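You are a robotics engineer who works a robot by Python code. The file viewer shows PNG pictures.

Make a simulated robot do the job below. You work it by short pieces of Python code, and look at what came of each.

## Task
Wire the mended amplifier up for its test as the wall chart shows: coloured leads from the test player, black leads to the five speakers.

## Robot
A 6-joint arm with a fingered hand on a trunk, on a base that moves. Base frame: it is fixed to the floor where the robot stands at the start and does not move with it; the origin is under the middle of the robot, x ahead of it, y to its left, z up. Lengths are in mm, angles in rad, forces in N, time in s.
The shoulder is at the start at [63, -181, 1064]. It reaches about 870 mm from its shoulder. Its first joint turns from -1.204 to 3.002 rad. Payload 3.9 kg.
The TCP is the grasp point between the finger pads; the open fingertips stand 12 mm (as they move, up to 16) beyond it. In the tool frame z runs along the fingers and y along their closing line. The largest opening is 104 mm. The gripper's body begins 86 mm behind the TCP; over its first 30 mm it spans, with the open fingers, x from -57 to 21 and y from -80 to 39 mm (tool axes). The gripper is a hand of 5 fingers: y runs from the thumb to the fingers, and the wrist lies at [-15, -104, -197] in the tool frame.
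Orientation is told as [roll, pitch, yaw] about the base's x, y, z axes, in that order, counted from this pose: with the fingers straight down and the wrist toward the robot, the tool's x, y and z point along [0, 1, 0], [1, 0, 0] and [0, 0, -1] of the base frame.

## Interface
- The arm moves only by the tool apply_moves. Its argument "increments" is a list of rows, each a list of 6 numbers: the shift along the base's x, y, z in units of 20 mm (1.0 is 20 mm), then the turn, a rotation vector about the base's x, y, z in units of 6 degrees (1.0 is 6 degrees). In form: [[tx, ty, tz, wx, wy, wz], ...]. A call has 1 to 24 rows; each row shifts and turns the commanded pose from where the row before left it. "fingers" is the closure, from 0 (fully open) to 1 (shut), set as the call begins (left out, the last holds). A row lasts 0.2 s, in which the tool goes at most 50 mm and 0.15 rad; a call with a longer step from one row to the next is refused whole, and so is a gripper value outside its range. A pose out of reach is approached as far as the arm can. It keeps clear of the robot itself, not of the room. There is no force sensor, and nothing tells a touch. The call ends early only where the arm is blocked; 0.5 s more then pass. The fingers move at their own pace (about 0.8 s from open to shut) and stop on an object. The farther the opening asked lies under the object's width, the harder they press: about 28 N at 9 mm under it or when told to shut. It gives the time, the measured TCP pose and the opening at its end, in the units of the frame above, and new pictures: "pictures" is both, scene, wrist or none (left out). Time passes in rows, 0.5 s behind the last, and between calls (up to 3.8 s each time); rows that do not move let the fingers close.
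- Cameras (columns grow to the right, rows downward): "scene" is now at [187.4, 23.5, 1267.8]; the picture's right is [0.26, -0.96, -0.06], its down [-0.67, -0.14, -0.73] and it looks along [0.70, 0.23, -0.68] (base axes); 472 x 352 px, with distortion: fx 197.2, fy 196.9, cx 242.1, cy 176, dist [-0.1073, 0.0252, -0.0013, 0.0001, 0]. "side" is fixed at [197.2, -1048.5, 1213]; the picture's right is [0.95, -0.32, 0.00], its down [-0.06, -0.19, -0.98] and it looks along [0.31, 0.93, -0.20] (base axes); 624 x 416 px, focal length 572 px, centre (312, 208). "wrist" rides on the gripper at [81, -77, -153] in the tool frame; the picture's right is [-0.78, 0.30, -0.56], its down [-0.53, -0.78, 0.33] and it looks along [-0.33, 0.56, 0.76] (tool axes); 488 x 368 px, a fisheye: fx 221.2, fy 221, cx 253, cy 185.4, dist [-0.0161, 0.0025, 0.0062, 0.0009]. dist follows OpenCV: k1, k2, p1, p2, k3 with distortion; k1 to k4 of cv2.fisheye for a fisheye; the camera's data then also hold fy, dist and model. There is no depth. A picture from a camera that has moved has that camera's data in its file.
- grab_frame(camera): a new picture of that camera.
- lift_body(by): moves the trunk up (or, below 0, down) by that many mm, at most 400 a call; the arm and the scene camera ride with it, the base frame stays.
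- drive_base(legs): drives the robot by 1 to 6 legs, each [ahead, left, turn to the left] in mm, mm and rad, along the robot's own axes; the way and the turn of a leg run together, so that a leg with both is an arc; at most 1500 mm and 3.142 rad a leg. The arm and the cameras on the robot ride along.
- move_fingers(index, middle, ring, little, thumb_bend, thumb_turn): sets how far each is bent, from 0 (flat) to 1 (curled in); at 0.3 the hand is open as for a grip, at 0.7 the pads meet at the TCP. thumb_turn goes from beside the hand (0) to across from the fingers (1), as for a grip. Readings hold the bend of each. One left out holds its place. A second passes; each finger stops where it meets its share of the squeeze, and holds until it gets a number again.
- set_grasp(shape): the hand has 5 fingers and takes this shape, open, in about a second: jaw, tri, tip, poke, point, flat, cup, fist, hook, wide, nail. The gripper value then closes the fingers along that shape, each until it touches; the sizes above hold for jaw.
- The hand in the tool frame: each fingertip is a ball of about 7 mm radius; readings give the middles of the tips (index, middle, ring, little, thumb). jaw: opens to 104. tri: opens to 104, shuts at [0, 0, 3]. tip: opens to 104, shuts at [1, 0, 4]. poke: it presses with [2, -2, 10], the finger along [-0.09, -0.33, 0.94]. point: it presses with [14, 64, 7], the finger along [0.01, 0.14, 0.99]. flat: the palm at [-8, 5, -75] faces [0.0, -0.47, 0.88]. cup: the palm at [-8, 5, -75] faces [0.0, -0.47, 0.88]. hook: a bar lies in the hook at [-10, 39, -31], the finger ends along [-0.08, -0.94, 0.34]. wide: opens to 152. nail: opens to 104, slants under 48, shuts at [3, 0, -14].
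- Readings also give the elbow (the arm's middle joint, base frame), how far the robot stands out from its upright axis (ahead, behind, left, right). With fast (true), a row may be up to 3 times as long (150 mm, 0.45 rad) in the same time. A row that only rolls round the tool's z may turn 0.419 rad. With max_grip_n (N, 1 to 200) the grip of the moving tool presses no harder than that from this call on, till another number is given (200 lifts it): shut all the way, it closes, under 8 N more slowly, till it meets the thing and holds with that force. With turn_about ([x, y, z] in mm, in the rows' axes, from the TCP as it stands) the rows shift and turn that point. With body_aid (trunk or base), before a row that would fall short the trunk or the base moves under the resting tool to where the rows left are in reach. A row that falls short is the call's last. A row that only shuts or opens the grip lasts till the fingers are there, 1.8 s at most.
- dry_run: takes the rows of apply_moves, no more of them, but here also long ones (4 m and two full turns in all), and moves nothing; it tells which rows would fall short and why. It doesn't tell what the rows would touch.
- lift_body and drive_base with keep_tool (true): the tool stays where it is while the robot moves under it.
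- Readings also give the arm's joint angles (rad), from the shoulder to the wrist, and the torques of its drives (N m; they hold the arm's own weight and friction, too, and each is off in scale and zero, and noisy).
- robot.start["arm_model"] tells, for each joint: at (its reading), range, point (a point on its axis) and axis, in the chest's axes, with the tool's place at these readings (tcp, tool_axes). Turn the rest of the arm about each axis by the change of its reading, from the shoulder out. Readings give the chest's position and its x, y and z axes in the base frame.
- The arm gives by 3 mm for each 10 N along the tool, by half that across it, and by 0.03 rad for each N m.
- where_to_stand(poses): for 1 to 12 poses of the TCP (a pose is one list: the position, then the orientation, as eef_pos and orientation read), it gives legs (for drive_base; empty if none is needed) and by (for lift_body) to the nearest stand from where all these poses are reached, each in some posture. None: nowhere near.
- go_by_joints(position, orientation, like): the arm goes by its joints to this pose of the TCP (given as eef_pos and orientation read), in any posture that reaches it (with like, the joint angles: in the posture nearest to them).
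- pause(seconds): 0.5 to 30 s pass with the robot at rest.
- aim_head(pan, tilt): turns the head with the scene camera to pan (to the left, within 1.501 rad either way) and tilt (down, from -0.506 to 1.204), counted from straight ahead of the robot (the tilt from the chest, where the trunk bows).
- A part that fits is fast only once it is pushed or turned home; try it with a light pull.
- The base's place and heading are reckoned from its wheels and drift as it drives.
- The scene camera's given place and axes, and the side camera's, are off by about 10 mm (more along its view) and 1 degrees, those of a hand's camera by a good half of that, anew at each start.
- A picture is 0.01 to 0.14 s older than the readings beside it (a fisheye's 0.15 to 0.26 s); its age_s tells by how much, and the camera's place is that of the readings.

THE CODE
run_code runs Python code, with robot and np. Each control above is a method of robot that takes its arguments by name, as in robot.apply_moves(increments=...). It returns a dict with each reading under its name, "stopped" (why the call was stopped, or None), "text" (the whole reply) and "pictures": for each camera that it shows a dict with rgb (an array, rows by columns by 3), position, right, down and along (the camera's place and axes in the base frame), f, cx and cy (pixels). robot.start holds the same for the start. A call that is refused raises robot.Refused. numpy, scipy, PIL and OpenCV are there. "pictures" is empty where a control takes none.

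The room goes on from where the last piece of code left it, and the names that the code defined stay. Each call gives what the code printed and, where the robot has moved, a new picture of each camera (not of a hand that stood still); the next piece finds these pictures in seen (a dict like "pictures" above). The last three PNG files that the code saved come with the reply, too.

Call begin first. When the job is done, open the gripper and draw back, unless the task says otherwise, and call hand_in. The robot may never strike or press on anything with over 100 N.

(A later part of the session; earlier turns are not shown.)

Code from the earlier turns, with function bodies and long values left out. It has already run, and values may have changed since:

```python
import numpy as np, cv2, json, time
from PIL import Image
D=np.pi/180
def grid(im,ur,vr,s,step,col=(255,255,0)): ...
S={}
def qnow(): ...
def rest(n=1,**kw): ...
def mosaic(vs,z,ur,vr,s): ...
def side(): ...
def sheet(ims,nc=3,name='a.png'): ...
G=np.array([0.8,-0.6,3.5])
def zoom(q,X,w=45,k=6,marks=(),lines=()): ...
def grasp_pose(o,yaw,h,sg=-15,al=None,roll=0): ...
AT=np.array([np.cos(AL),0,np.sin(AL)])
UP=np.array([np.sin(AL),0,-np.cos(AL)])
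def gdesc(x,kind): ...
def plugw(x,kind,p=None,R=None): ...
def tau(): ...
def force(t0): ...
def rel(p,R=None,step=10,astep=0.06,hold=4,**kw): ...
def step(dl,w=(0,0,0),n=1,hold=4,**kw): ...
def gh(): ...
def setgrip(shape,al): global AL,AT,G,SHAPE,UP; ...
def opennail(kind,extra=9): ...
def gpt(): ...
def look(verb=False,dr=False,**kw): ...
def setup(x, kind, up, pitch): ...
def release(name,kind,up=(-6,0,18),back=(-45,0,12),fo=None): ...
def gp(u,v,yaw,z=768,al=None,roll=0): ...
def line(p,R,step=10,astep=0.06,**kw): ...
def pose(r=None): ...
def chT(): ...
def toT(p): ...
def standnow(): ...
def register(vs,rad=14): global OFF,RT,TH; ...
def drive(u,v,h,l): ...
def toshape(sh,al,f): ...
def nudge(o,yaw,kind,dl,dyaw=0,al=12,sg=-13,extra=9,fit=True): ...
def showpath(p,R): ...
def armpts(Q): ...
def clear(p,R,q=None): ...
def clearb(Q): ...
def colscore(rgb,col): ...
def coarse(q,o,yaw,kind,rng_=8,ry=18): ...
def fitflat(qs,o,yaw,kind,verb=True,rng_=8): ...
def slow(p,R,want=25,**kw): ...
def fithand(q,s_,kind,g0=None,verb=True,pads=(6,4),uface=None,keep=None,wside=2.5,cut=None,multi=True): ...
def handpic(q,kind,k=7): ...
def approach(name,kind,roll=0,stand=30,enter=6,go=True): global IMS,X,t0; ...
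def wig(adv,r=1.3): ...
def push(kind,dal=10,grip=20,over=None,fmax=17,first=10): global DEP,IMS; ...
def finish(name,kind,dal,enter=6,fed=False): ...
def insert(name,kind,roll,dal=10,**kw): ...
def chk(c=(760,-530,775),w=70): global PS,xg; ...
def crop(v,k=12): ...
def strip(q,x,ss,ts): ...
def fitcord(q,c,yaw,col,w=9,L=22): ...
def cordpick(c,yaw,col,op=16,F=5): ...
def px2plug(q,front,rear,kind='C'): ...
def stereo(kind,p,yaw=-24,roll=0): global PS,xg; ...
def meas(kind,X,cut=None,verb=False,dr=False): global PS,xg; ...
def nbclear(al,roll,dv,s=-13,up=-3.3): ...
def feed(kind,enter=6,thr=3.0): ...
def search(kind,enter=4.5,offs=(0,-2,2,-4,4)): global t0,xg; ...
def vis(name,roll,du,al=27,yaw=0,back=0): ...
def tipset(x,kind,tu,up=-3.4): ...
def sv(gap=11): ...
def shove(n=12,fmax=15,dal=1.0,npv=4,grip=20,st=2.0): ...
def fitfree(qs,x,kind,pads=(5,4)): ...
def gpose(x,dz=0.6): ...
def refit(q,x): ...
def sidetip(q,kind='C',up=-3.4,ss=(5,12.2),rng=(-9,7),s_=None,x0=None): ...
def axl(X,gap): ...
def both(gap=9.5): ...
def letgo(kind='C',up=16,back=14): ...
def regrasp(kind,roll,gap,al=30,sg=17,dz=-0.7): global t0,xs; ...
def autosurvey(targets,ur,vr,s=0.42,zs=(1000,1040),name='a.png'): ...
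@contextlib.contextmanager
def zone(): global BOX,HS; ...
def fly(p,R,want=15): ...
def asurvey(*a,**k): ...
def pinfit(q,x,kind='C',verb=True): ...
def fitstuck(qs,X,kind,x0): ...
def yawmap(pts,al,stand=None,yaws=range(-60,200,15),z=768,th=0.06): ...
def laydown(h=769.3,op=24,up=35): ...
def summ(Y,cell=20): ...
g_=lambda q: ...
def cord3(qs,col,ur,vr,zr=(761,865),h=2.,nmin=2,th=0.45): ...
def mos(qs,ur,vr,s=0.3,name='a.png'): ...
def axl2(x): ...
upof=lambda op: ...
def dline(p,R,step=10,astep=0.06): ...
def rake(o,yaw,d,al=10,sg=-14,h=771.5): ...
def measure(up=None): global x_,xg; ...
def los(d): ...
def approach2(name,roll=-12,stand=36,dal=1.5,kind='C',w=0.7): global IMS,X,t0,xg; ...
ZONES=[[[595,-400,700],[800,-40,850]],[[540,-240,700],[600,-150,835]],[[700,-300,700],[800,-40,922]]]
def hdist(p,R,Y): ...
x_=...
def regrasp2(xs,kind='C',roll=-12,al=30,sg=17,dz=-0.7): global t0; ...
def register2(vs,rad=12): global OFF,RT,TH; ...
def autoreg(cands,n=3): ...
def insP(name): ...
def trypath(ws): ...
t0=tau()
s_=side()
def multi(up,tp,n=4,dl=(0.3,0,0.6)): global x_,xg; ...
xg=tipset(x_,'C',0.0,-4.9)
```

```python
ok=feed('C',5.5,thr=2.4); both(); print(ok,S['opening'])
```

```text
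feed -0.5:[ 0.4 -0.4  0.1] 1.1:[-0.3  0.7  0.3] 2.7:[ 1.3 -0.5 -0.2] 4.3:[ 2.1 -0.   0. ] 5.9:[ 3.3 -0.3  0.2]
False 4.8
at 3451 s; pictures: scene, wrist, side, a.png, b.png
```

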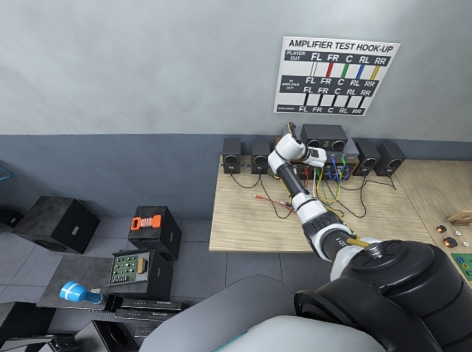

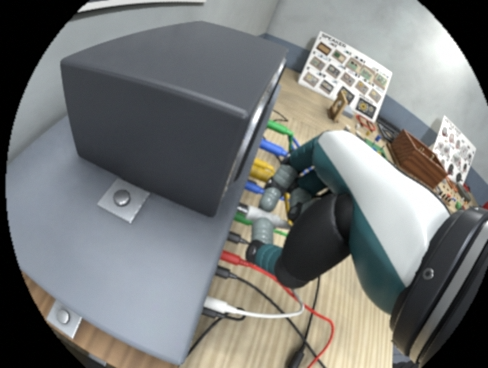

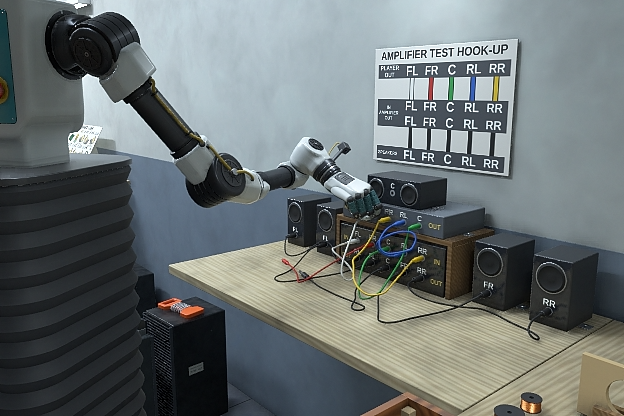

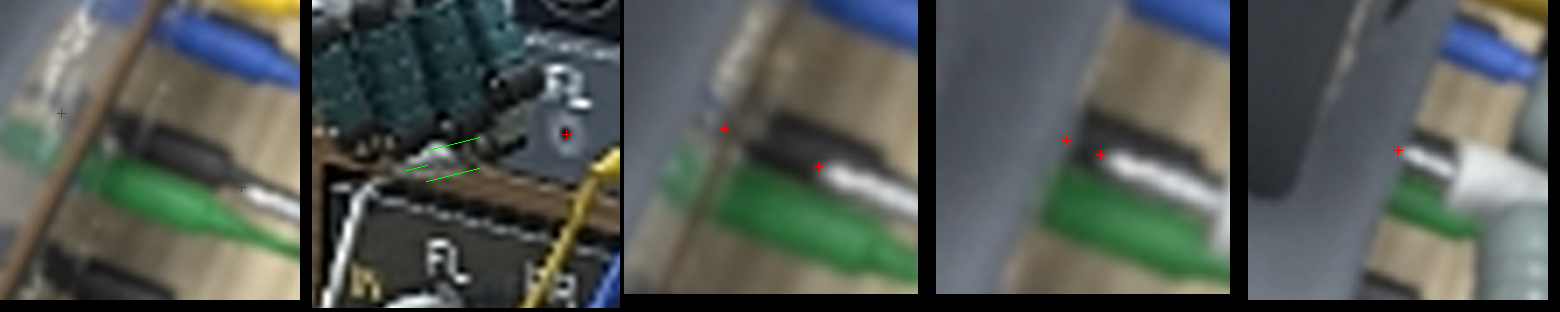

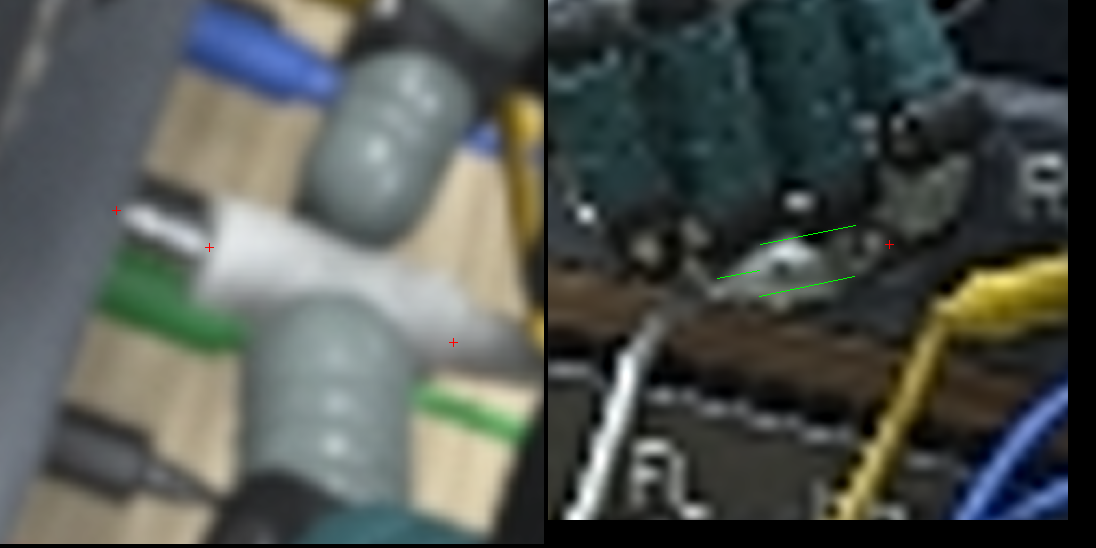

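```python
letgo(); ok=regrasp('C',-12,9.4); print(ok)
```

```text
gap 8.9 yaw 7.4 pitch 9.9 [0.02 0.01] 1.6122040048453141
gap 8.9 yaw 7.5 pitch 10.1 [0.02 0.01] 1.6128854149722691
check 1
False
at 3460 s; pictures: scene, wrist, side, a.png
```

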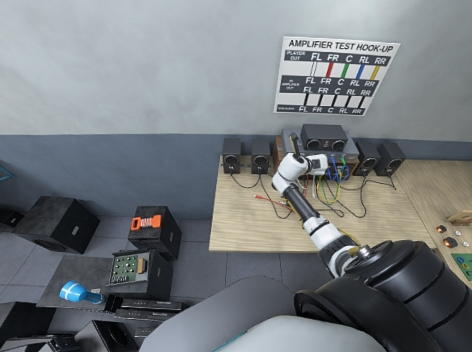

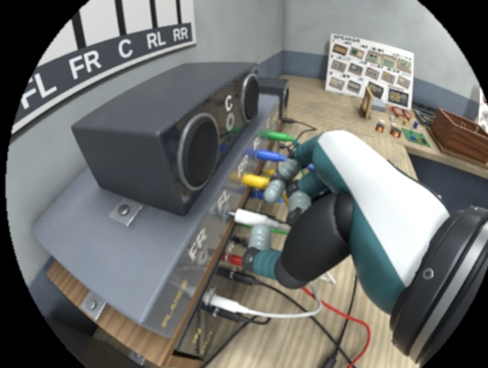

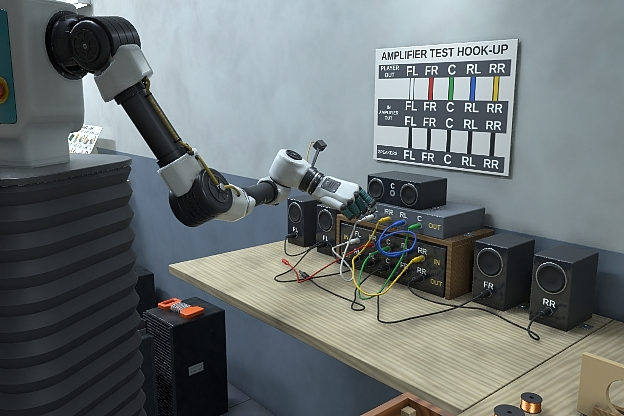

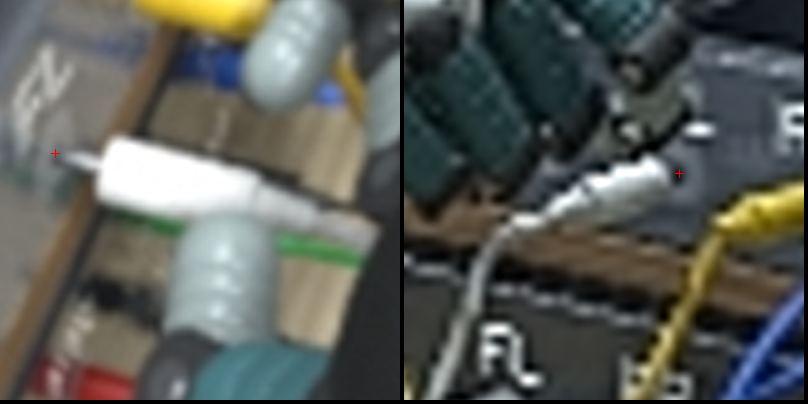

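```python
regrasp2([9.0,6*D,8.5*D,0,0])
```

```text
1 [-0.13  0.02  0.2 ]
held 5.5 [-0.2  1.2  0.7]
[0.6 3.7 2.3] 5.4 [-26.09   0.16   0.15]
at 3468 s; pictures: scene, wrist, side, a.png
```

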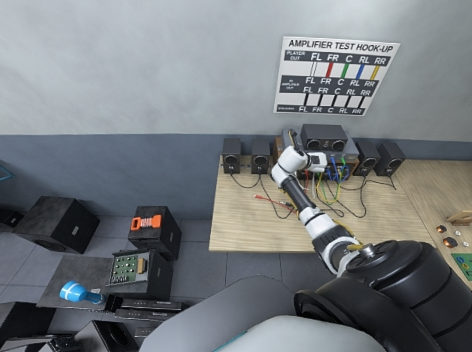

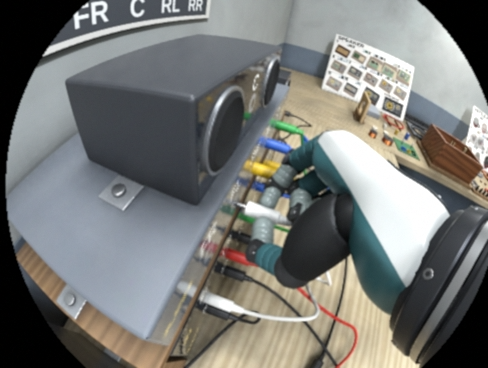

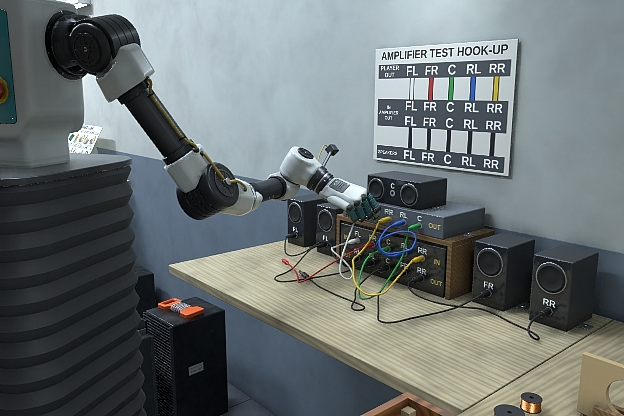

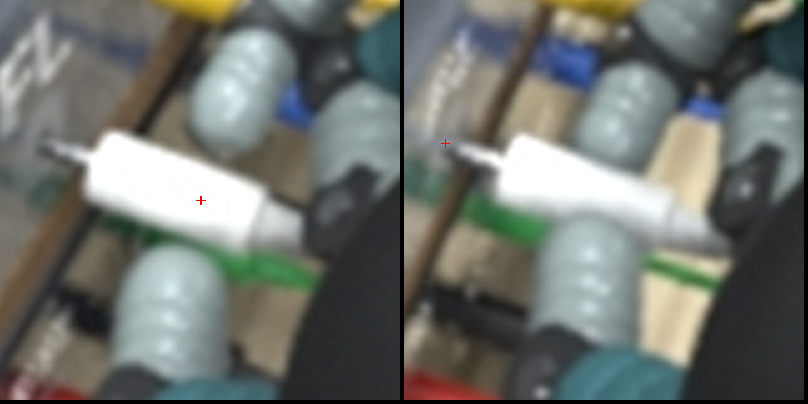

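```python
shove(n=10,fmax=13.5,dal=1.0,grip=17)
```

```text
-24:3.3 -22:1.6 -20:3.8 -18:5.4 -16:7.0 -14:9.5 -12:6.7 -10:8.2 -8:11.9 -6:14.4 [14.4  2.7  1.9] 5.8 [74. 12.  6.]
at 3478 s; pictures: scene, wrist, side, c.png
```

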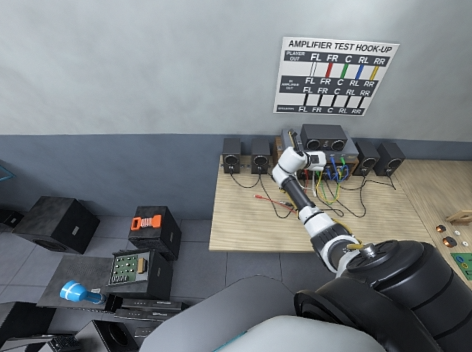

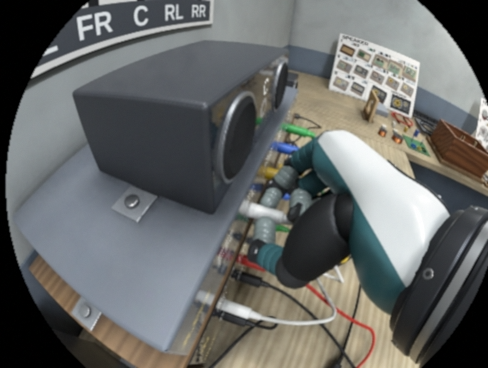

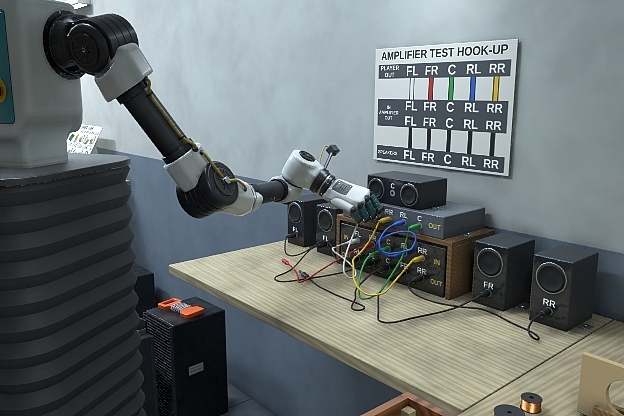

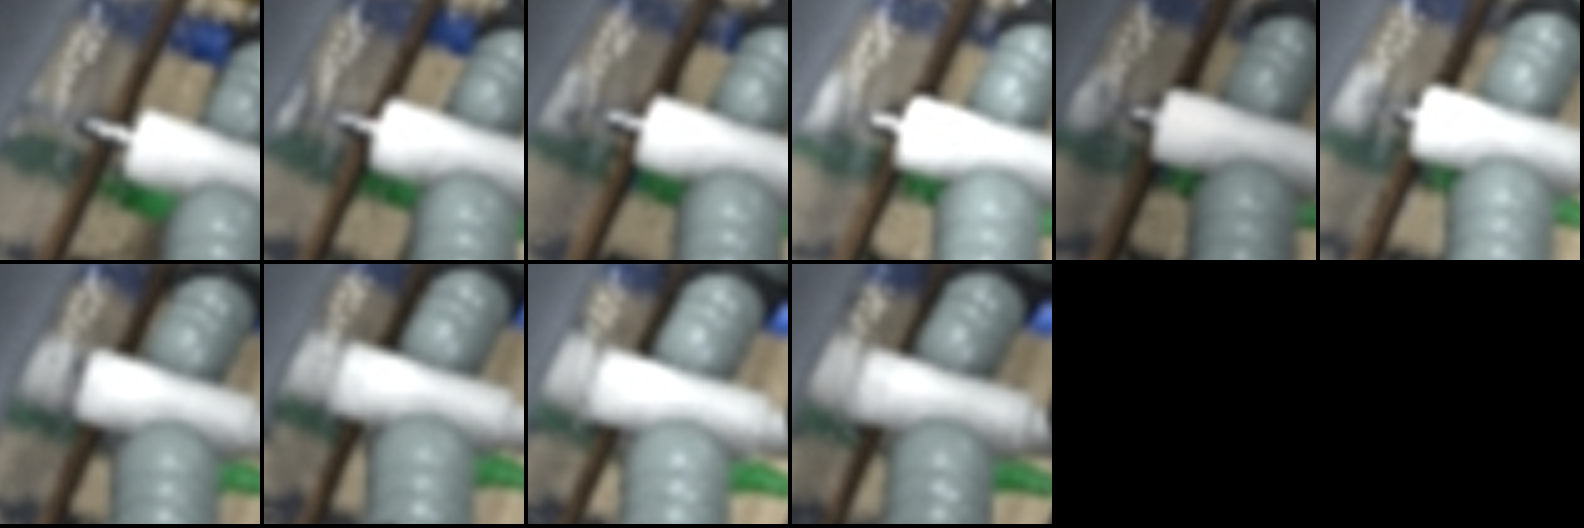

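```python
release('plFL','C'); step([-50,0,8],n=3); q=look(); s_=side()
sheet([zoom(s_,np.array([720,-120,860]),75,6),zoom(q,np.array([740,-100,870]),130,3)],2,'a.png')
```

```text
pull [-3.1  3.7  2.4]
plFL gap by rear edge 0.25 rings 1
at 3488 s; pictures: scene, wrist, side, b.png, a.png
```

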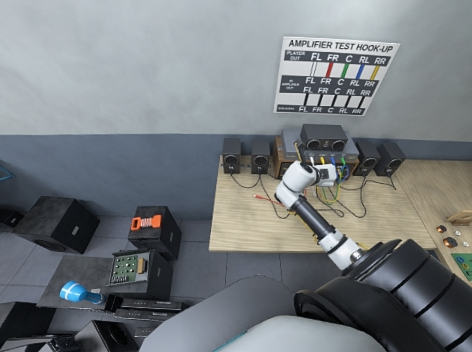

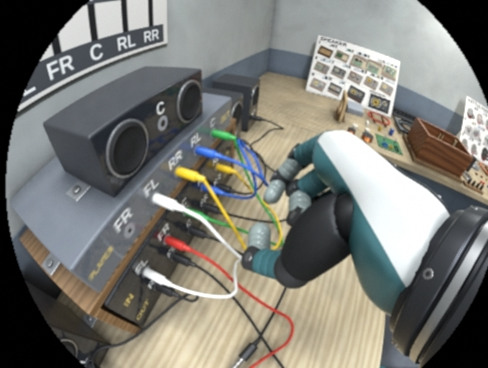

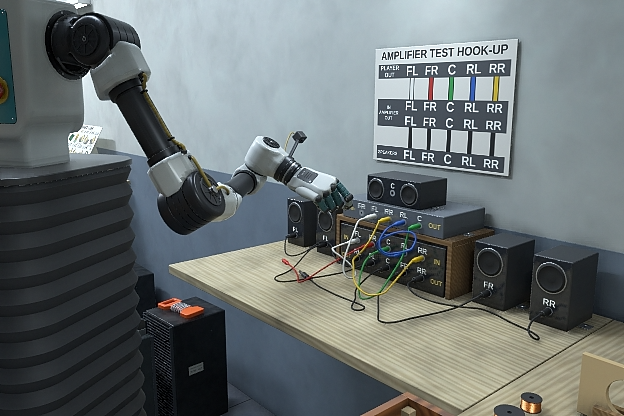

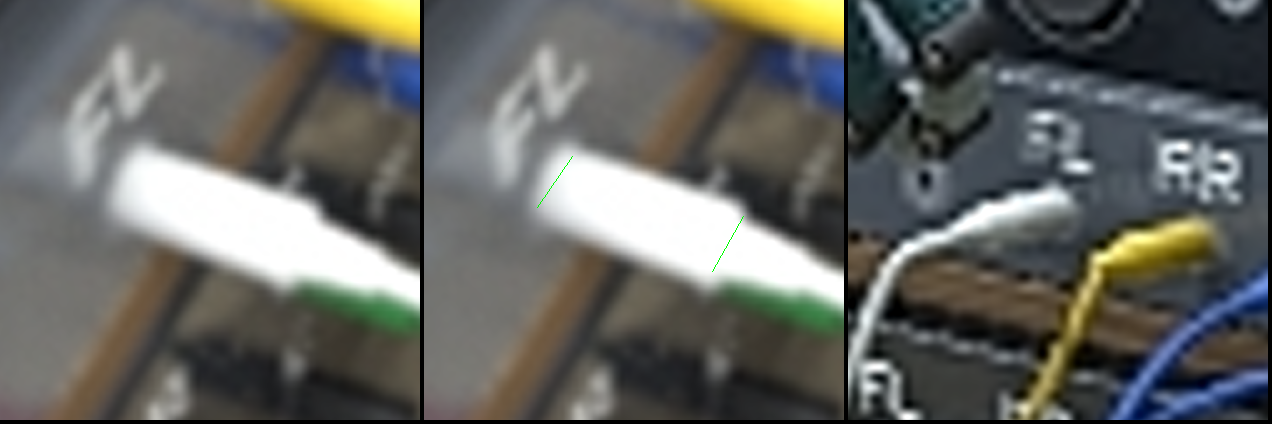

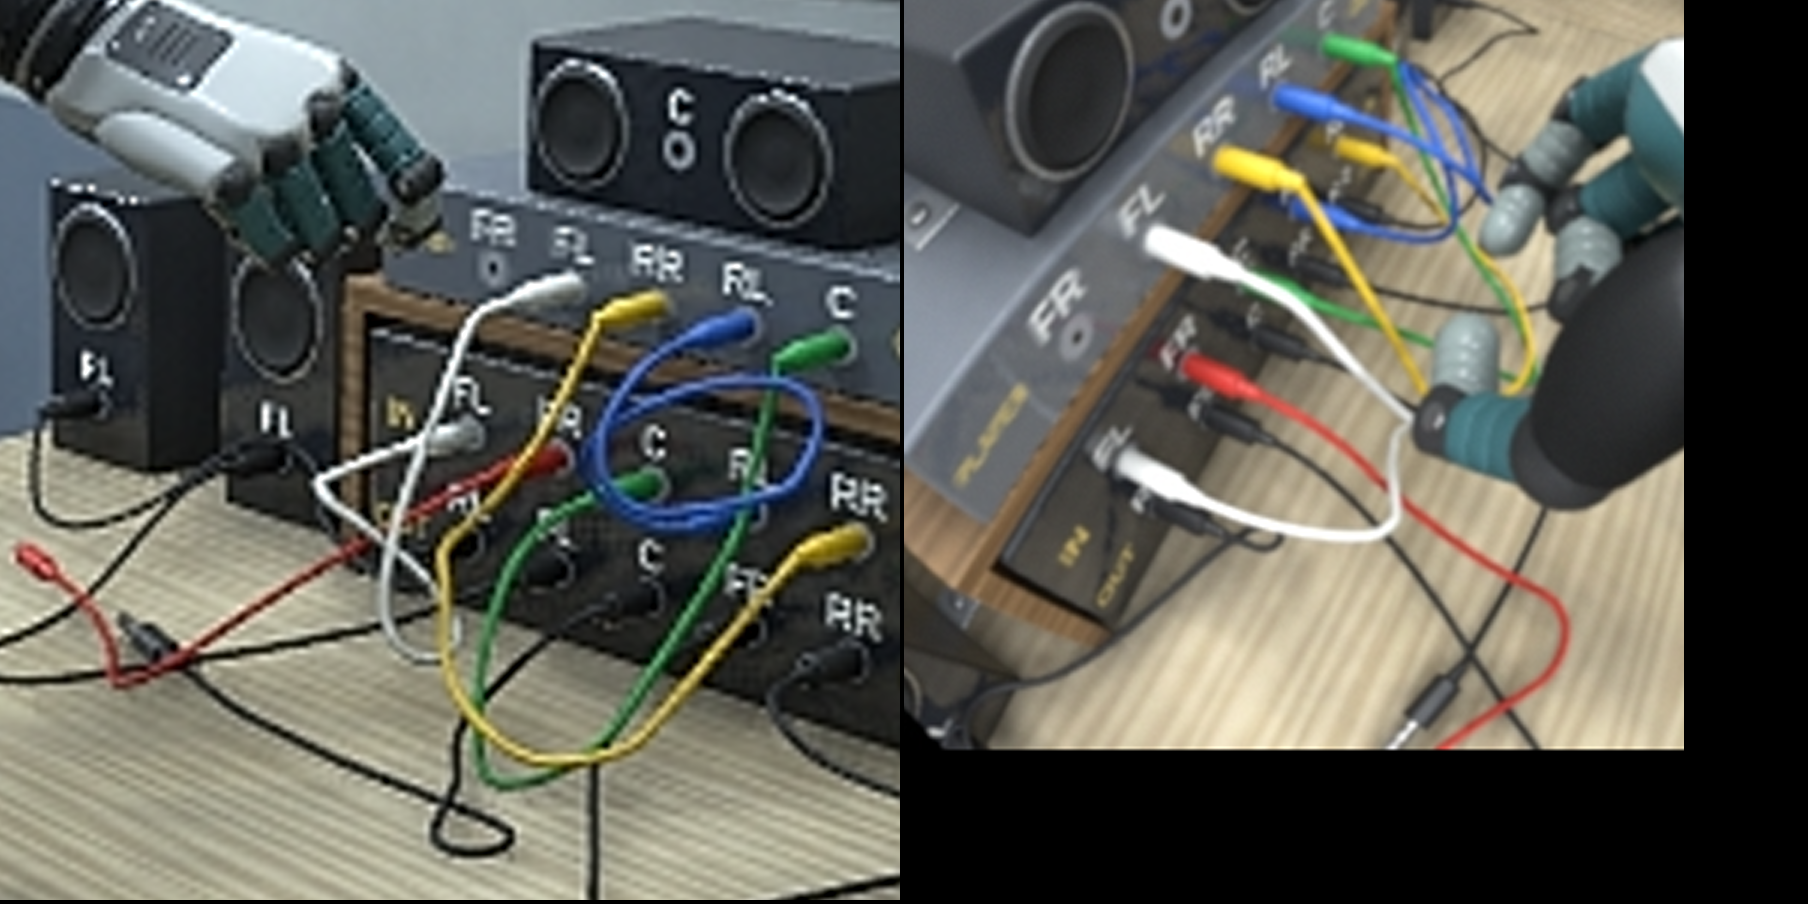

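```python
ZONES[:]=[[[640,-290,700],[800,-110,880]],[[680,-300,700],[800,-120,915]],[[740,-270,700],[800,-95,922]],[[675,-160,700],[800,-25,900]]]
COL='red'; setgrip('nail',27)
step([-30,20,0],n=2)
p,R=grasp_pose((692,128),72*D,830,-16)
with zone(): print(clear(p,R),clear(*grasp_pose((692,128),72*D,768,-16)))
fly(p,R); rest(3); q=look(); print(qnow().round(2)); xr,ps=fitflat([q],(692,128),72*D,'C',rng_=12)
ur=(600,830);vr=(-20,260)
Image.fromarray(grid(mosaic([q],765,ur,vr,0.33),ur,vr,0.33,50,(255,0,255))).save('a.png')
trypath([grasp_pose(xr,xr[3],768,-16),grasp_pose(xr,xr[3],790,-16),gp(640,70,45,830),gp(610,10,15,890,27,-5),gp(630,-45,-10,935,27,-10),gp(705,-62,-22,932,27,-10)]+insP('plFR')[1:3])
```

```text
(44.8, 5) (-2.5, 18)
[-0.05  0.29  1.69 -0.01 -0.89  1.13]
flat [695.1 122.7 764.9] [69.1 -0. ] rms 0.58 coarse 0.71 [ 0.1 -0.3]
{'ok': True, 'clear': (2.8, 16), 'margin': 0.26, 'jump': 0.05} [-0.02  0.23  1.44 -0.11 -0.69  1.2 ]
{'ok': True, 'clear': (13.8, 16), 'margin': 0.27, 'jump': 0.04} [-0.03  0.25  1.52 -0.09 -0.76  1.19]
{'ok': True, 'clear': (30.5, 16), 'margin': 0.15, 'jump': 0.09} [-0.17  0.17  1.77 -0.44 -1.07  1.66]
{'ok': True, 'clear': (71.9, 16), 'margin': 0.11, 'jump': 0.06} [-0.15  0.12  1.89 -0.71 -1.52  1.97]
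{'ok': True, 'clear': (127.1, 16), 'margin': 0.09, 'jump': 0.06} [ 0.06  0.24  1.75 -0.72 -1.92  2.14]
{'ok': True, 'clear': (68.8, 16), 'margin': 0.07, 'jump': 0.07} [ 0.35  0.3   1.33 -0.64 -1.93  2.3 ]
{'ok': True, 'clear': (57.5, 16), 'margin': 0.13, 'jump': 0.05} [ 0.21  0.35  1.43 -0.62 -1.63  2.09]
{'ok': True, 'clear': (15.3, 16), 'margin': 0.4, 'jump': 0.06} [ 0.37  0.36  1.21 -0.62 -1.56  2.07]
at 3494 s; pictures: scene, wrist, side, a.png
```

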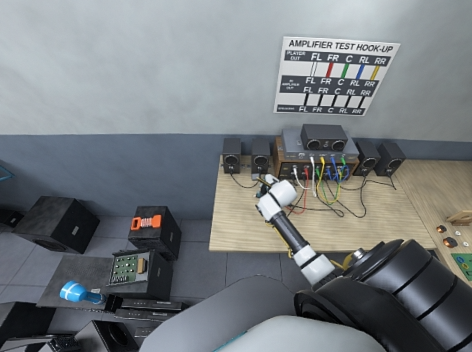

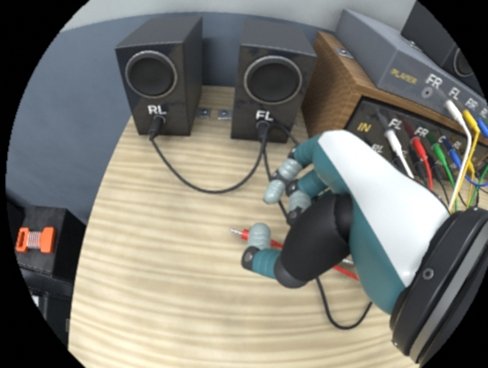

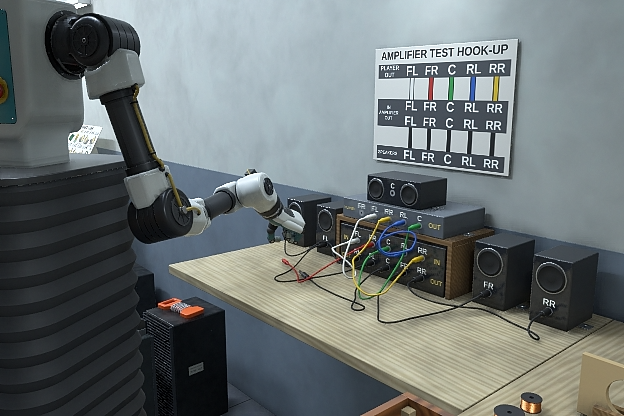

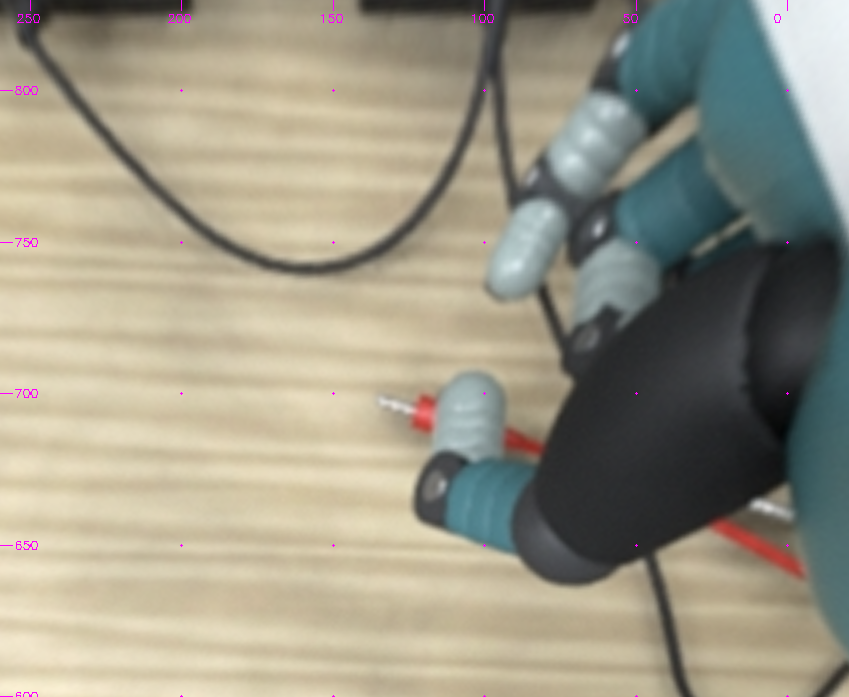

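```python
def pick2(x,kind='C',sg=-16,lift=18,fz=-4.5,F=5,extra=9):
    global t0,xg
    line(*grasp_pose(x,x[3],794,sg),step=8); opennail(kind,extra); q=look(); x,ps=fitflat([q],x[:2],x[3],kind)
    rel(*grasp_pose(x,x[3],779,sg)); q=look(); x,ps=fitflat([q],x[:2],x[3],kind); ims=[ps[0].pic(3)]
    rel(*grasp_pose(x,x[3],771.5,sg),step=4); q=look(); t0=tau(); log=[]
    for k in range(8):
        step([0,0,-1.0],hold=3); F_=force(t0); log.append('%.1f:%.1f'%(gh(),F_[2]))
        if F_[2]<fz: break
    print(log); ims.append(zoom(look(),gpt(),45,4))
    rest(7,fingers=1.0,max_grip_n=F); rest(3); print('shut',S['opening'],S['fingertips'][0],S['fingertips'][4],force(t0).round(1)); ims.append(zoom(look(),gpt(),45,4))
    step([0,0,lift],n=4); q=look(); print('lifted',S['opening'],S['fingertips'][0],S['fingertips'][4]); ims.append(zoom(q,gpt(),45,4)); sheet(ims,4)
    if S['opening']<1: print('EMPTY'); return None
    x0=np.r_[G-sg*AT-2.6*UP,0,0]; x0,_=fithand(q,None,kind,x0,keep=x0); return x0
xg=pick2(xr)
if xg is not None:
    rest(4,fingers=1.0,max_grip_n=8); q=look(); xg=pinfit(q,setup(xg,'C',-4,0)); print(S['opening'])
```

```text
flat [695.1 123.3 764.9] [73.2  0. ] rms 0.78 coarse 0.85 [-0.  -0.4]
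flat [694.7 124.1 764.9] [73.1  0.1] rms 1.1 coarse 0.85 [-0.4 -0.2]
['770.1:0.1', '769.1:-0.1', '768.1:-0.3', '767.1:-2.0', '766.1:-3.6', '765.1:-4.4', '764.1:-6.1']
shut 7.5 [3.6, 9.1, -15.8] [3.6, -12.1, -16.4] [-0.  -0.2 -4.6]
lifted 5.9 [2.7, 8.8, -12.5] [2.0, -12.7, -14.9]
hand s=-14.9 y=-0.9 up=-2.6 yaw=-3.9 pitch=0.0 tip [28.5 -2.8 -2.6] rms 1.07
pin s=-15.4 y=-0.1 up=-4.0 yaw=-4.0 pitch=0.0 tip [29.  -2.2 -4. ] body off 0.03 w 10.7
5.2
at 3513 s; pictures: scene, wrist, side, a.png
```

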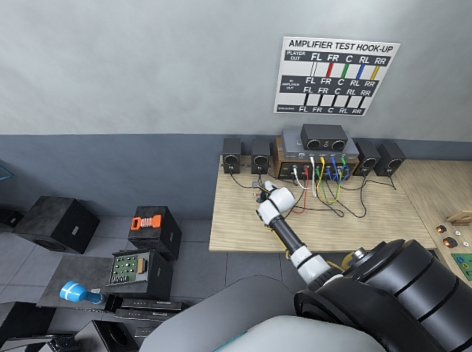

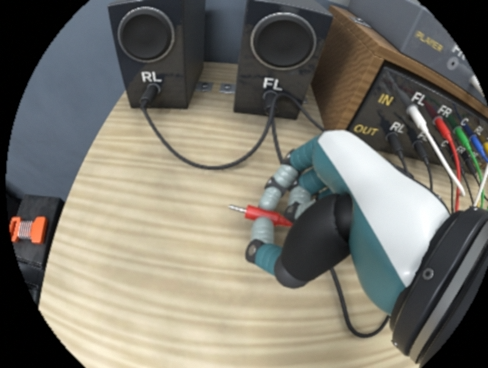

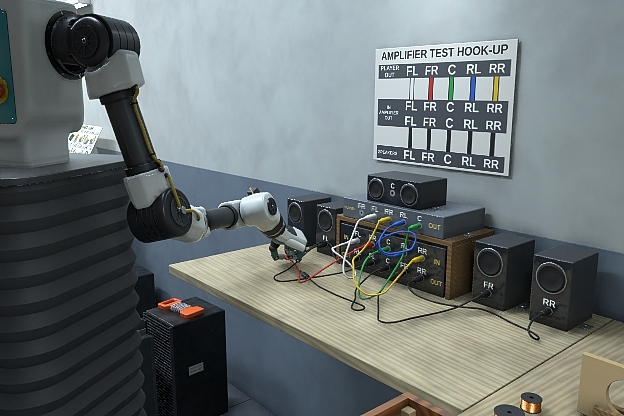

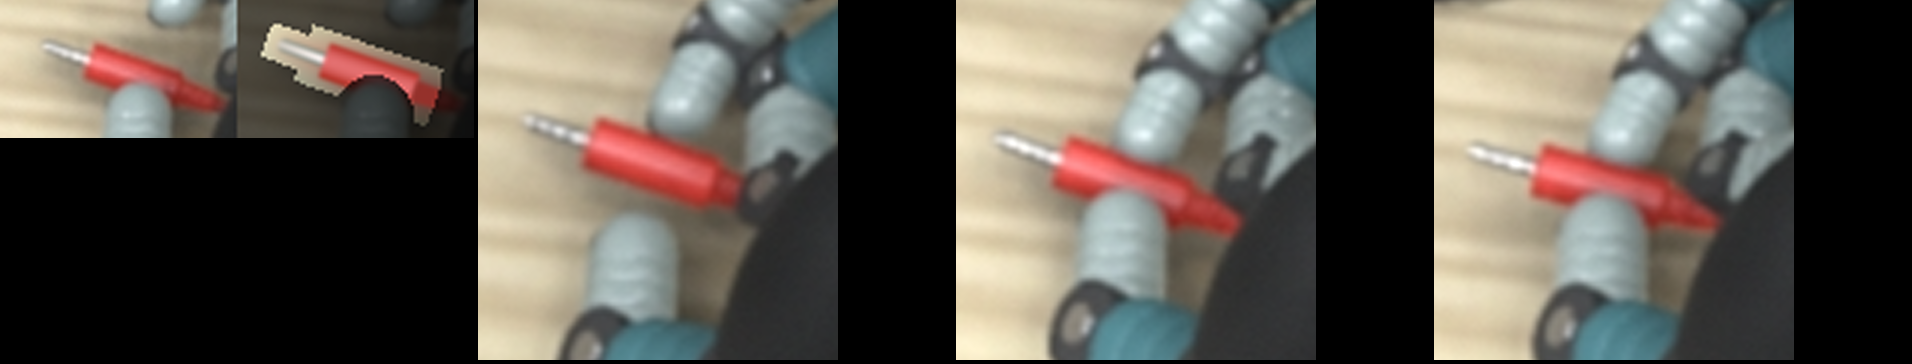

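```python
ims=[]
for a in ((630,75,50,820),(590,20,20,880,27,-5),(610,-40,-8,935,27,-10)):
    line(*gp(*a),step=8,astep=0.05); print(S['opening'],end=' '); ims.append(zoom(side(),np.array([660,-50,850]),80,3.5))
sheet(ims,3,'b.png')
```

```text
5.2 Traceback (most recent call last):
  File "code440", line 3, in <module>
    line(*gp(*a),step=8,astep=0.05); print(S['opening'],end=' '); ims.append(zoom(side(),np.array([660,-50,850]),80,3.5))
                                                                             ~~~~^^^^^^^^^^^^^^^^^^^^^^^^^^^^^^^^^^^^^^^
  File "code26", line 15, in zoom
    c=proj(q,X)[0]; M=np.array([[k,0,w*k-c[0]*k],[0,k,w*k-c[1]*k]]); im=cv2.warpAffine(q['rgb'],M,(2*w*k,2*w*k),flags=cv2.INTER_CUBIC)
                                                                        ~~~~~~~~~~~~~~^^^^^^^^^^^^^^^^^^^^^^^^^^^^^^^^^^^^^^^^^^^^^^^^
cv2.error: OpenCV(4.12.0) :-1: error: (-5:Bad argument) in function 'warpAffine'
> Overload resolution failed:
>  - Can't parse 'dsize'. Sequence item with index 0 has a wrong type
>  - Can't parse 'dsize'. Sequence item with index 0 has a wrong type
at 3516 s; pictures: scene, wrist, side
```

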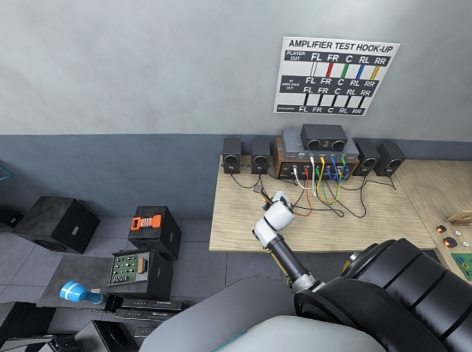

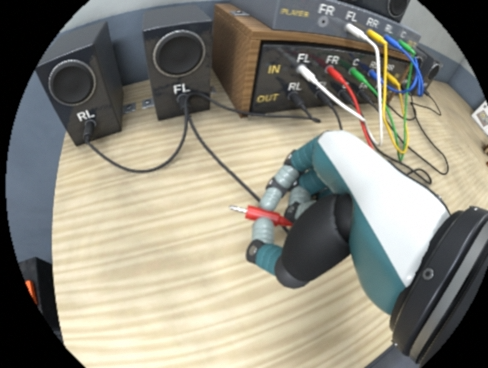

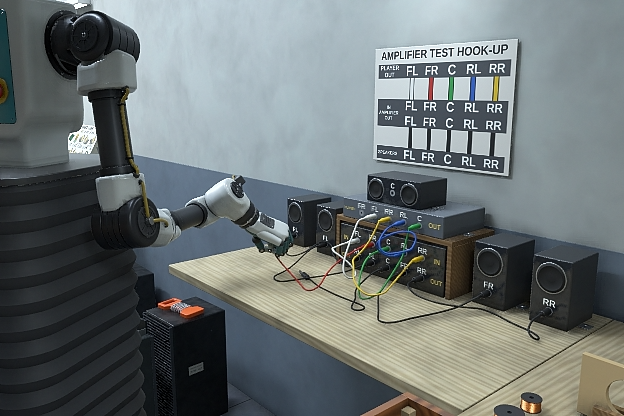

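```python
for a in ((590,20,20,880,27,-5),(610,-40,-8,935,27,-10)):
    line(*gp(*a),step=8,astep=0.05); print(S['opening'],end=' '); ims.append(zoom(side(),np.array([660,-50,850]),80,4))
sheet(ims,3,'b.png')
line(*gp(715,-62,-22,932,27,-10)); measure()
```

```text
5.2 5.3 loc vs reading [-1.5  0.5  1. ] 1 5.4 -5.2
pin s=-15.6 y=-0.2 up=-5.2 yaw=0.6 pitch=2.0 tip [29.4  0.1 -4.2] body off 0.09 w 10.6
side: tip up -0.5 contrast 121/55 s=-15.0 y=-0.2 up=-5.2 yaw=-3.0 pitch=9.5 tip [29.1 -1.7 -0.5]
at 3526 s; pictures: scene, wrist, side, b.png, a.png
```

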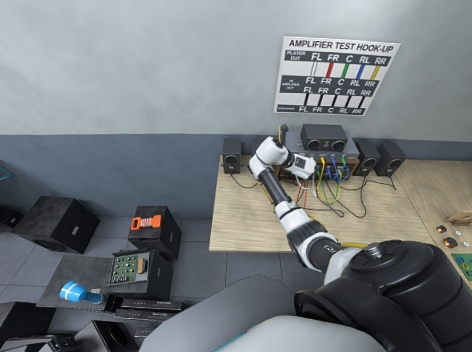

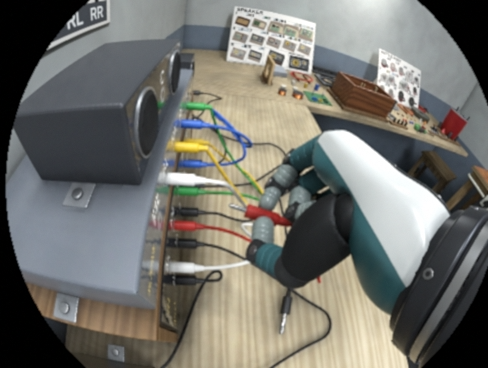

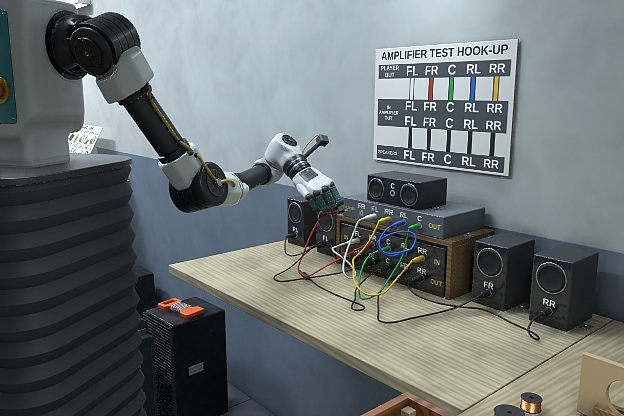

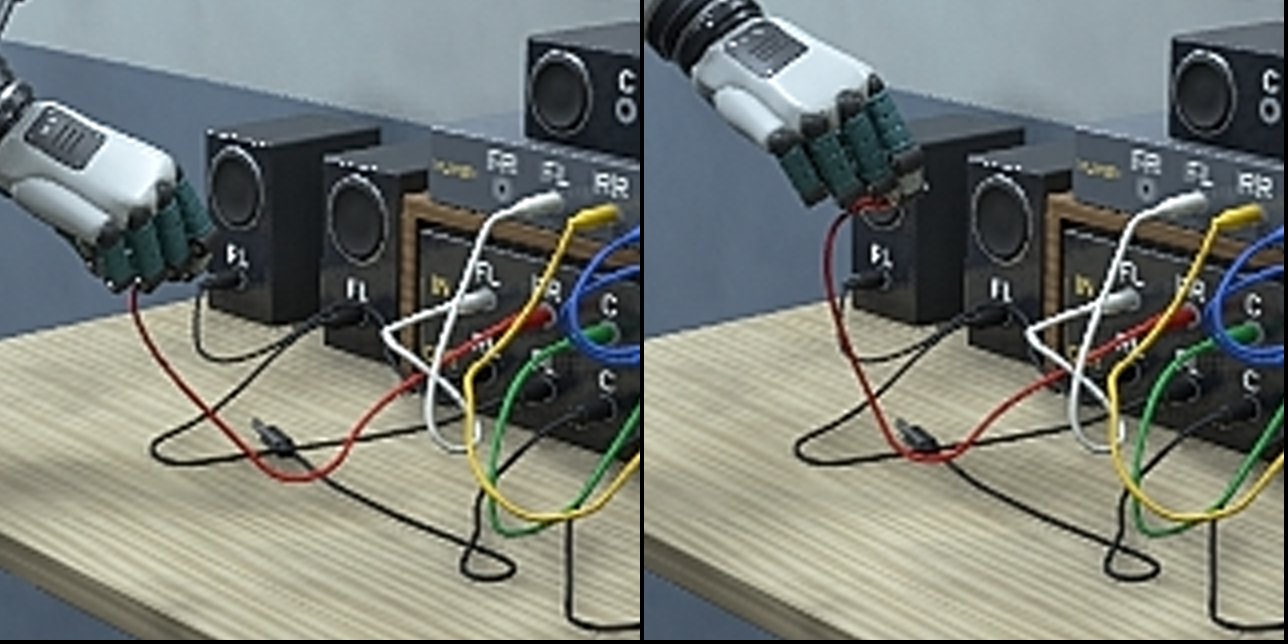

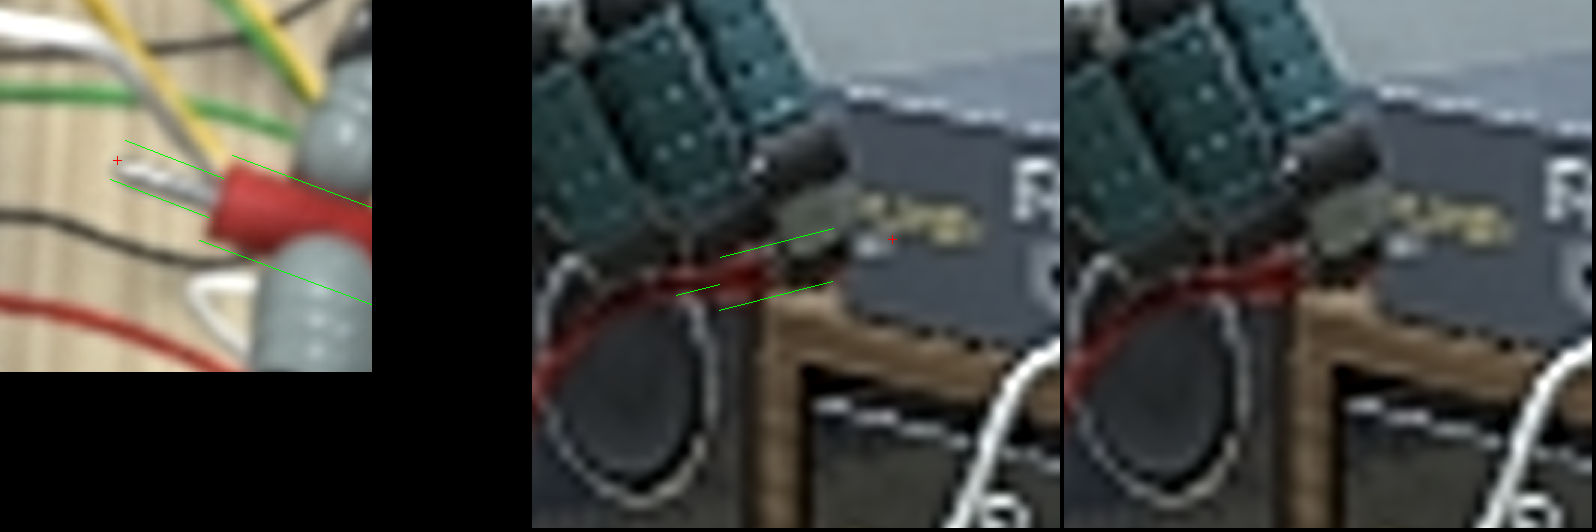

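```python
step([4,0,13],n=2); multi(-4.8,-2.0,n=5,dl=(0.3,0,0.5))
```

```text
side: tip up 1.2 contrast 133/56 s=-15.0 y=-1.0 up=-4.8 yaw=-3.5 pitch=12.3 tip [29.  -2.7  1.3]
side: tip up 1.9 contrast 131/60 s=-15.1 y=-0.8 up=-4.7 yaw=-4.7 pitch=13.7 tip [29.  -3.1  1.9]
side: tip up 3.2 contrast 127/56 s=-14.6 y=-1.2 up=-4.7 yaw=-4.9 pitch=16.8 tip [28.3 -3.5  3.2]
side: tip up 1.6 contrast 167/46 s=-14.6 y=-1.2 up=-4.8 yaw=-3.3 pitch=13.3 tip [28.6 -2.8  1.6]
side: tip up 0.7 contrast 140/49 s=-14.7 y=-1.2 up=-4.8 yaw=-2.5 pitch=11.3 tip [28.8 -2.4  0.7]
5.0
at 3533 s; pictures: scene, wrist, side, a.png
```

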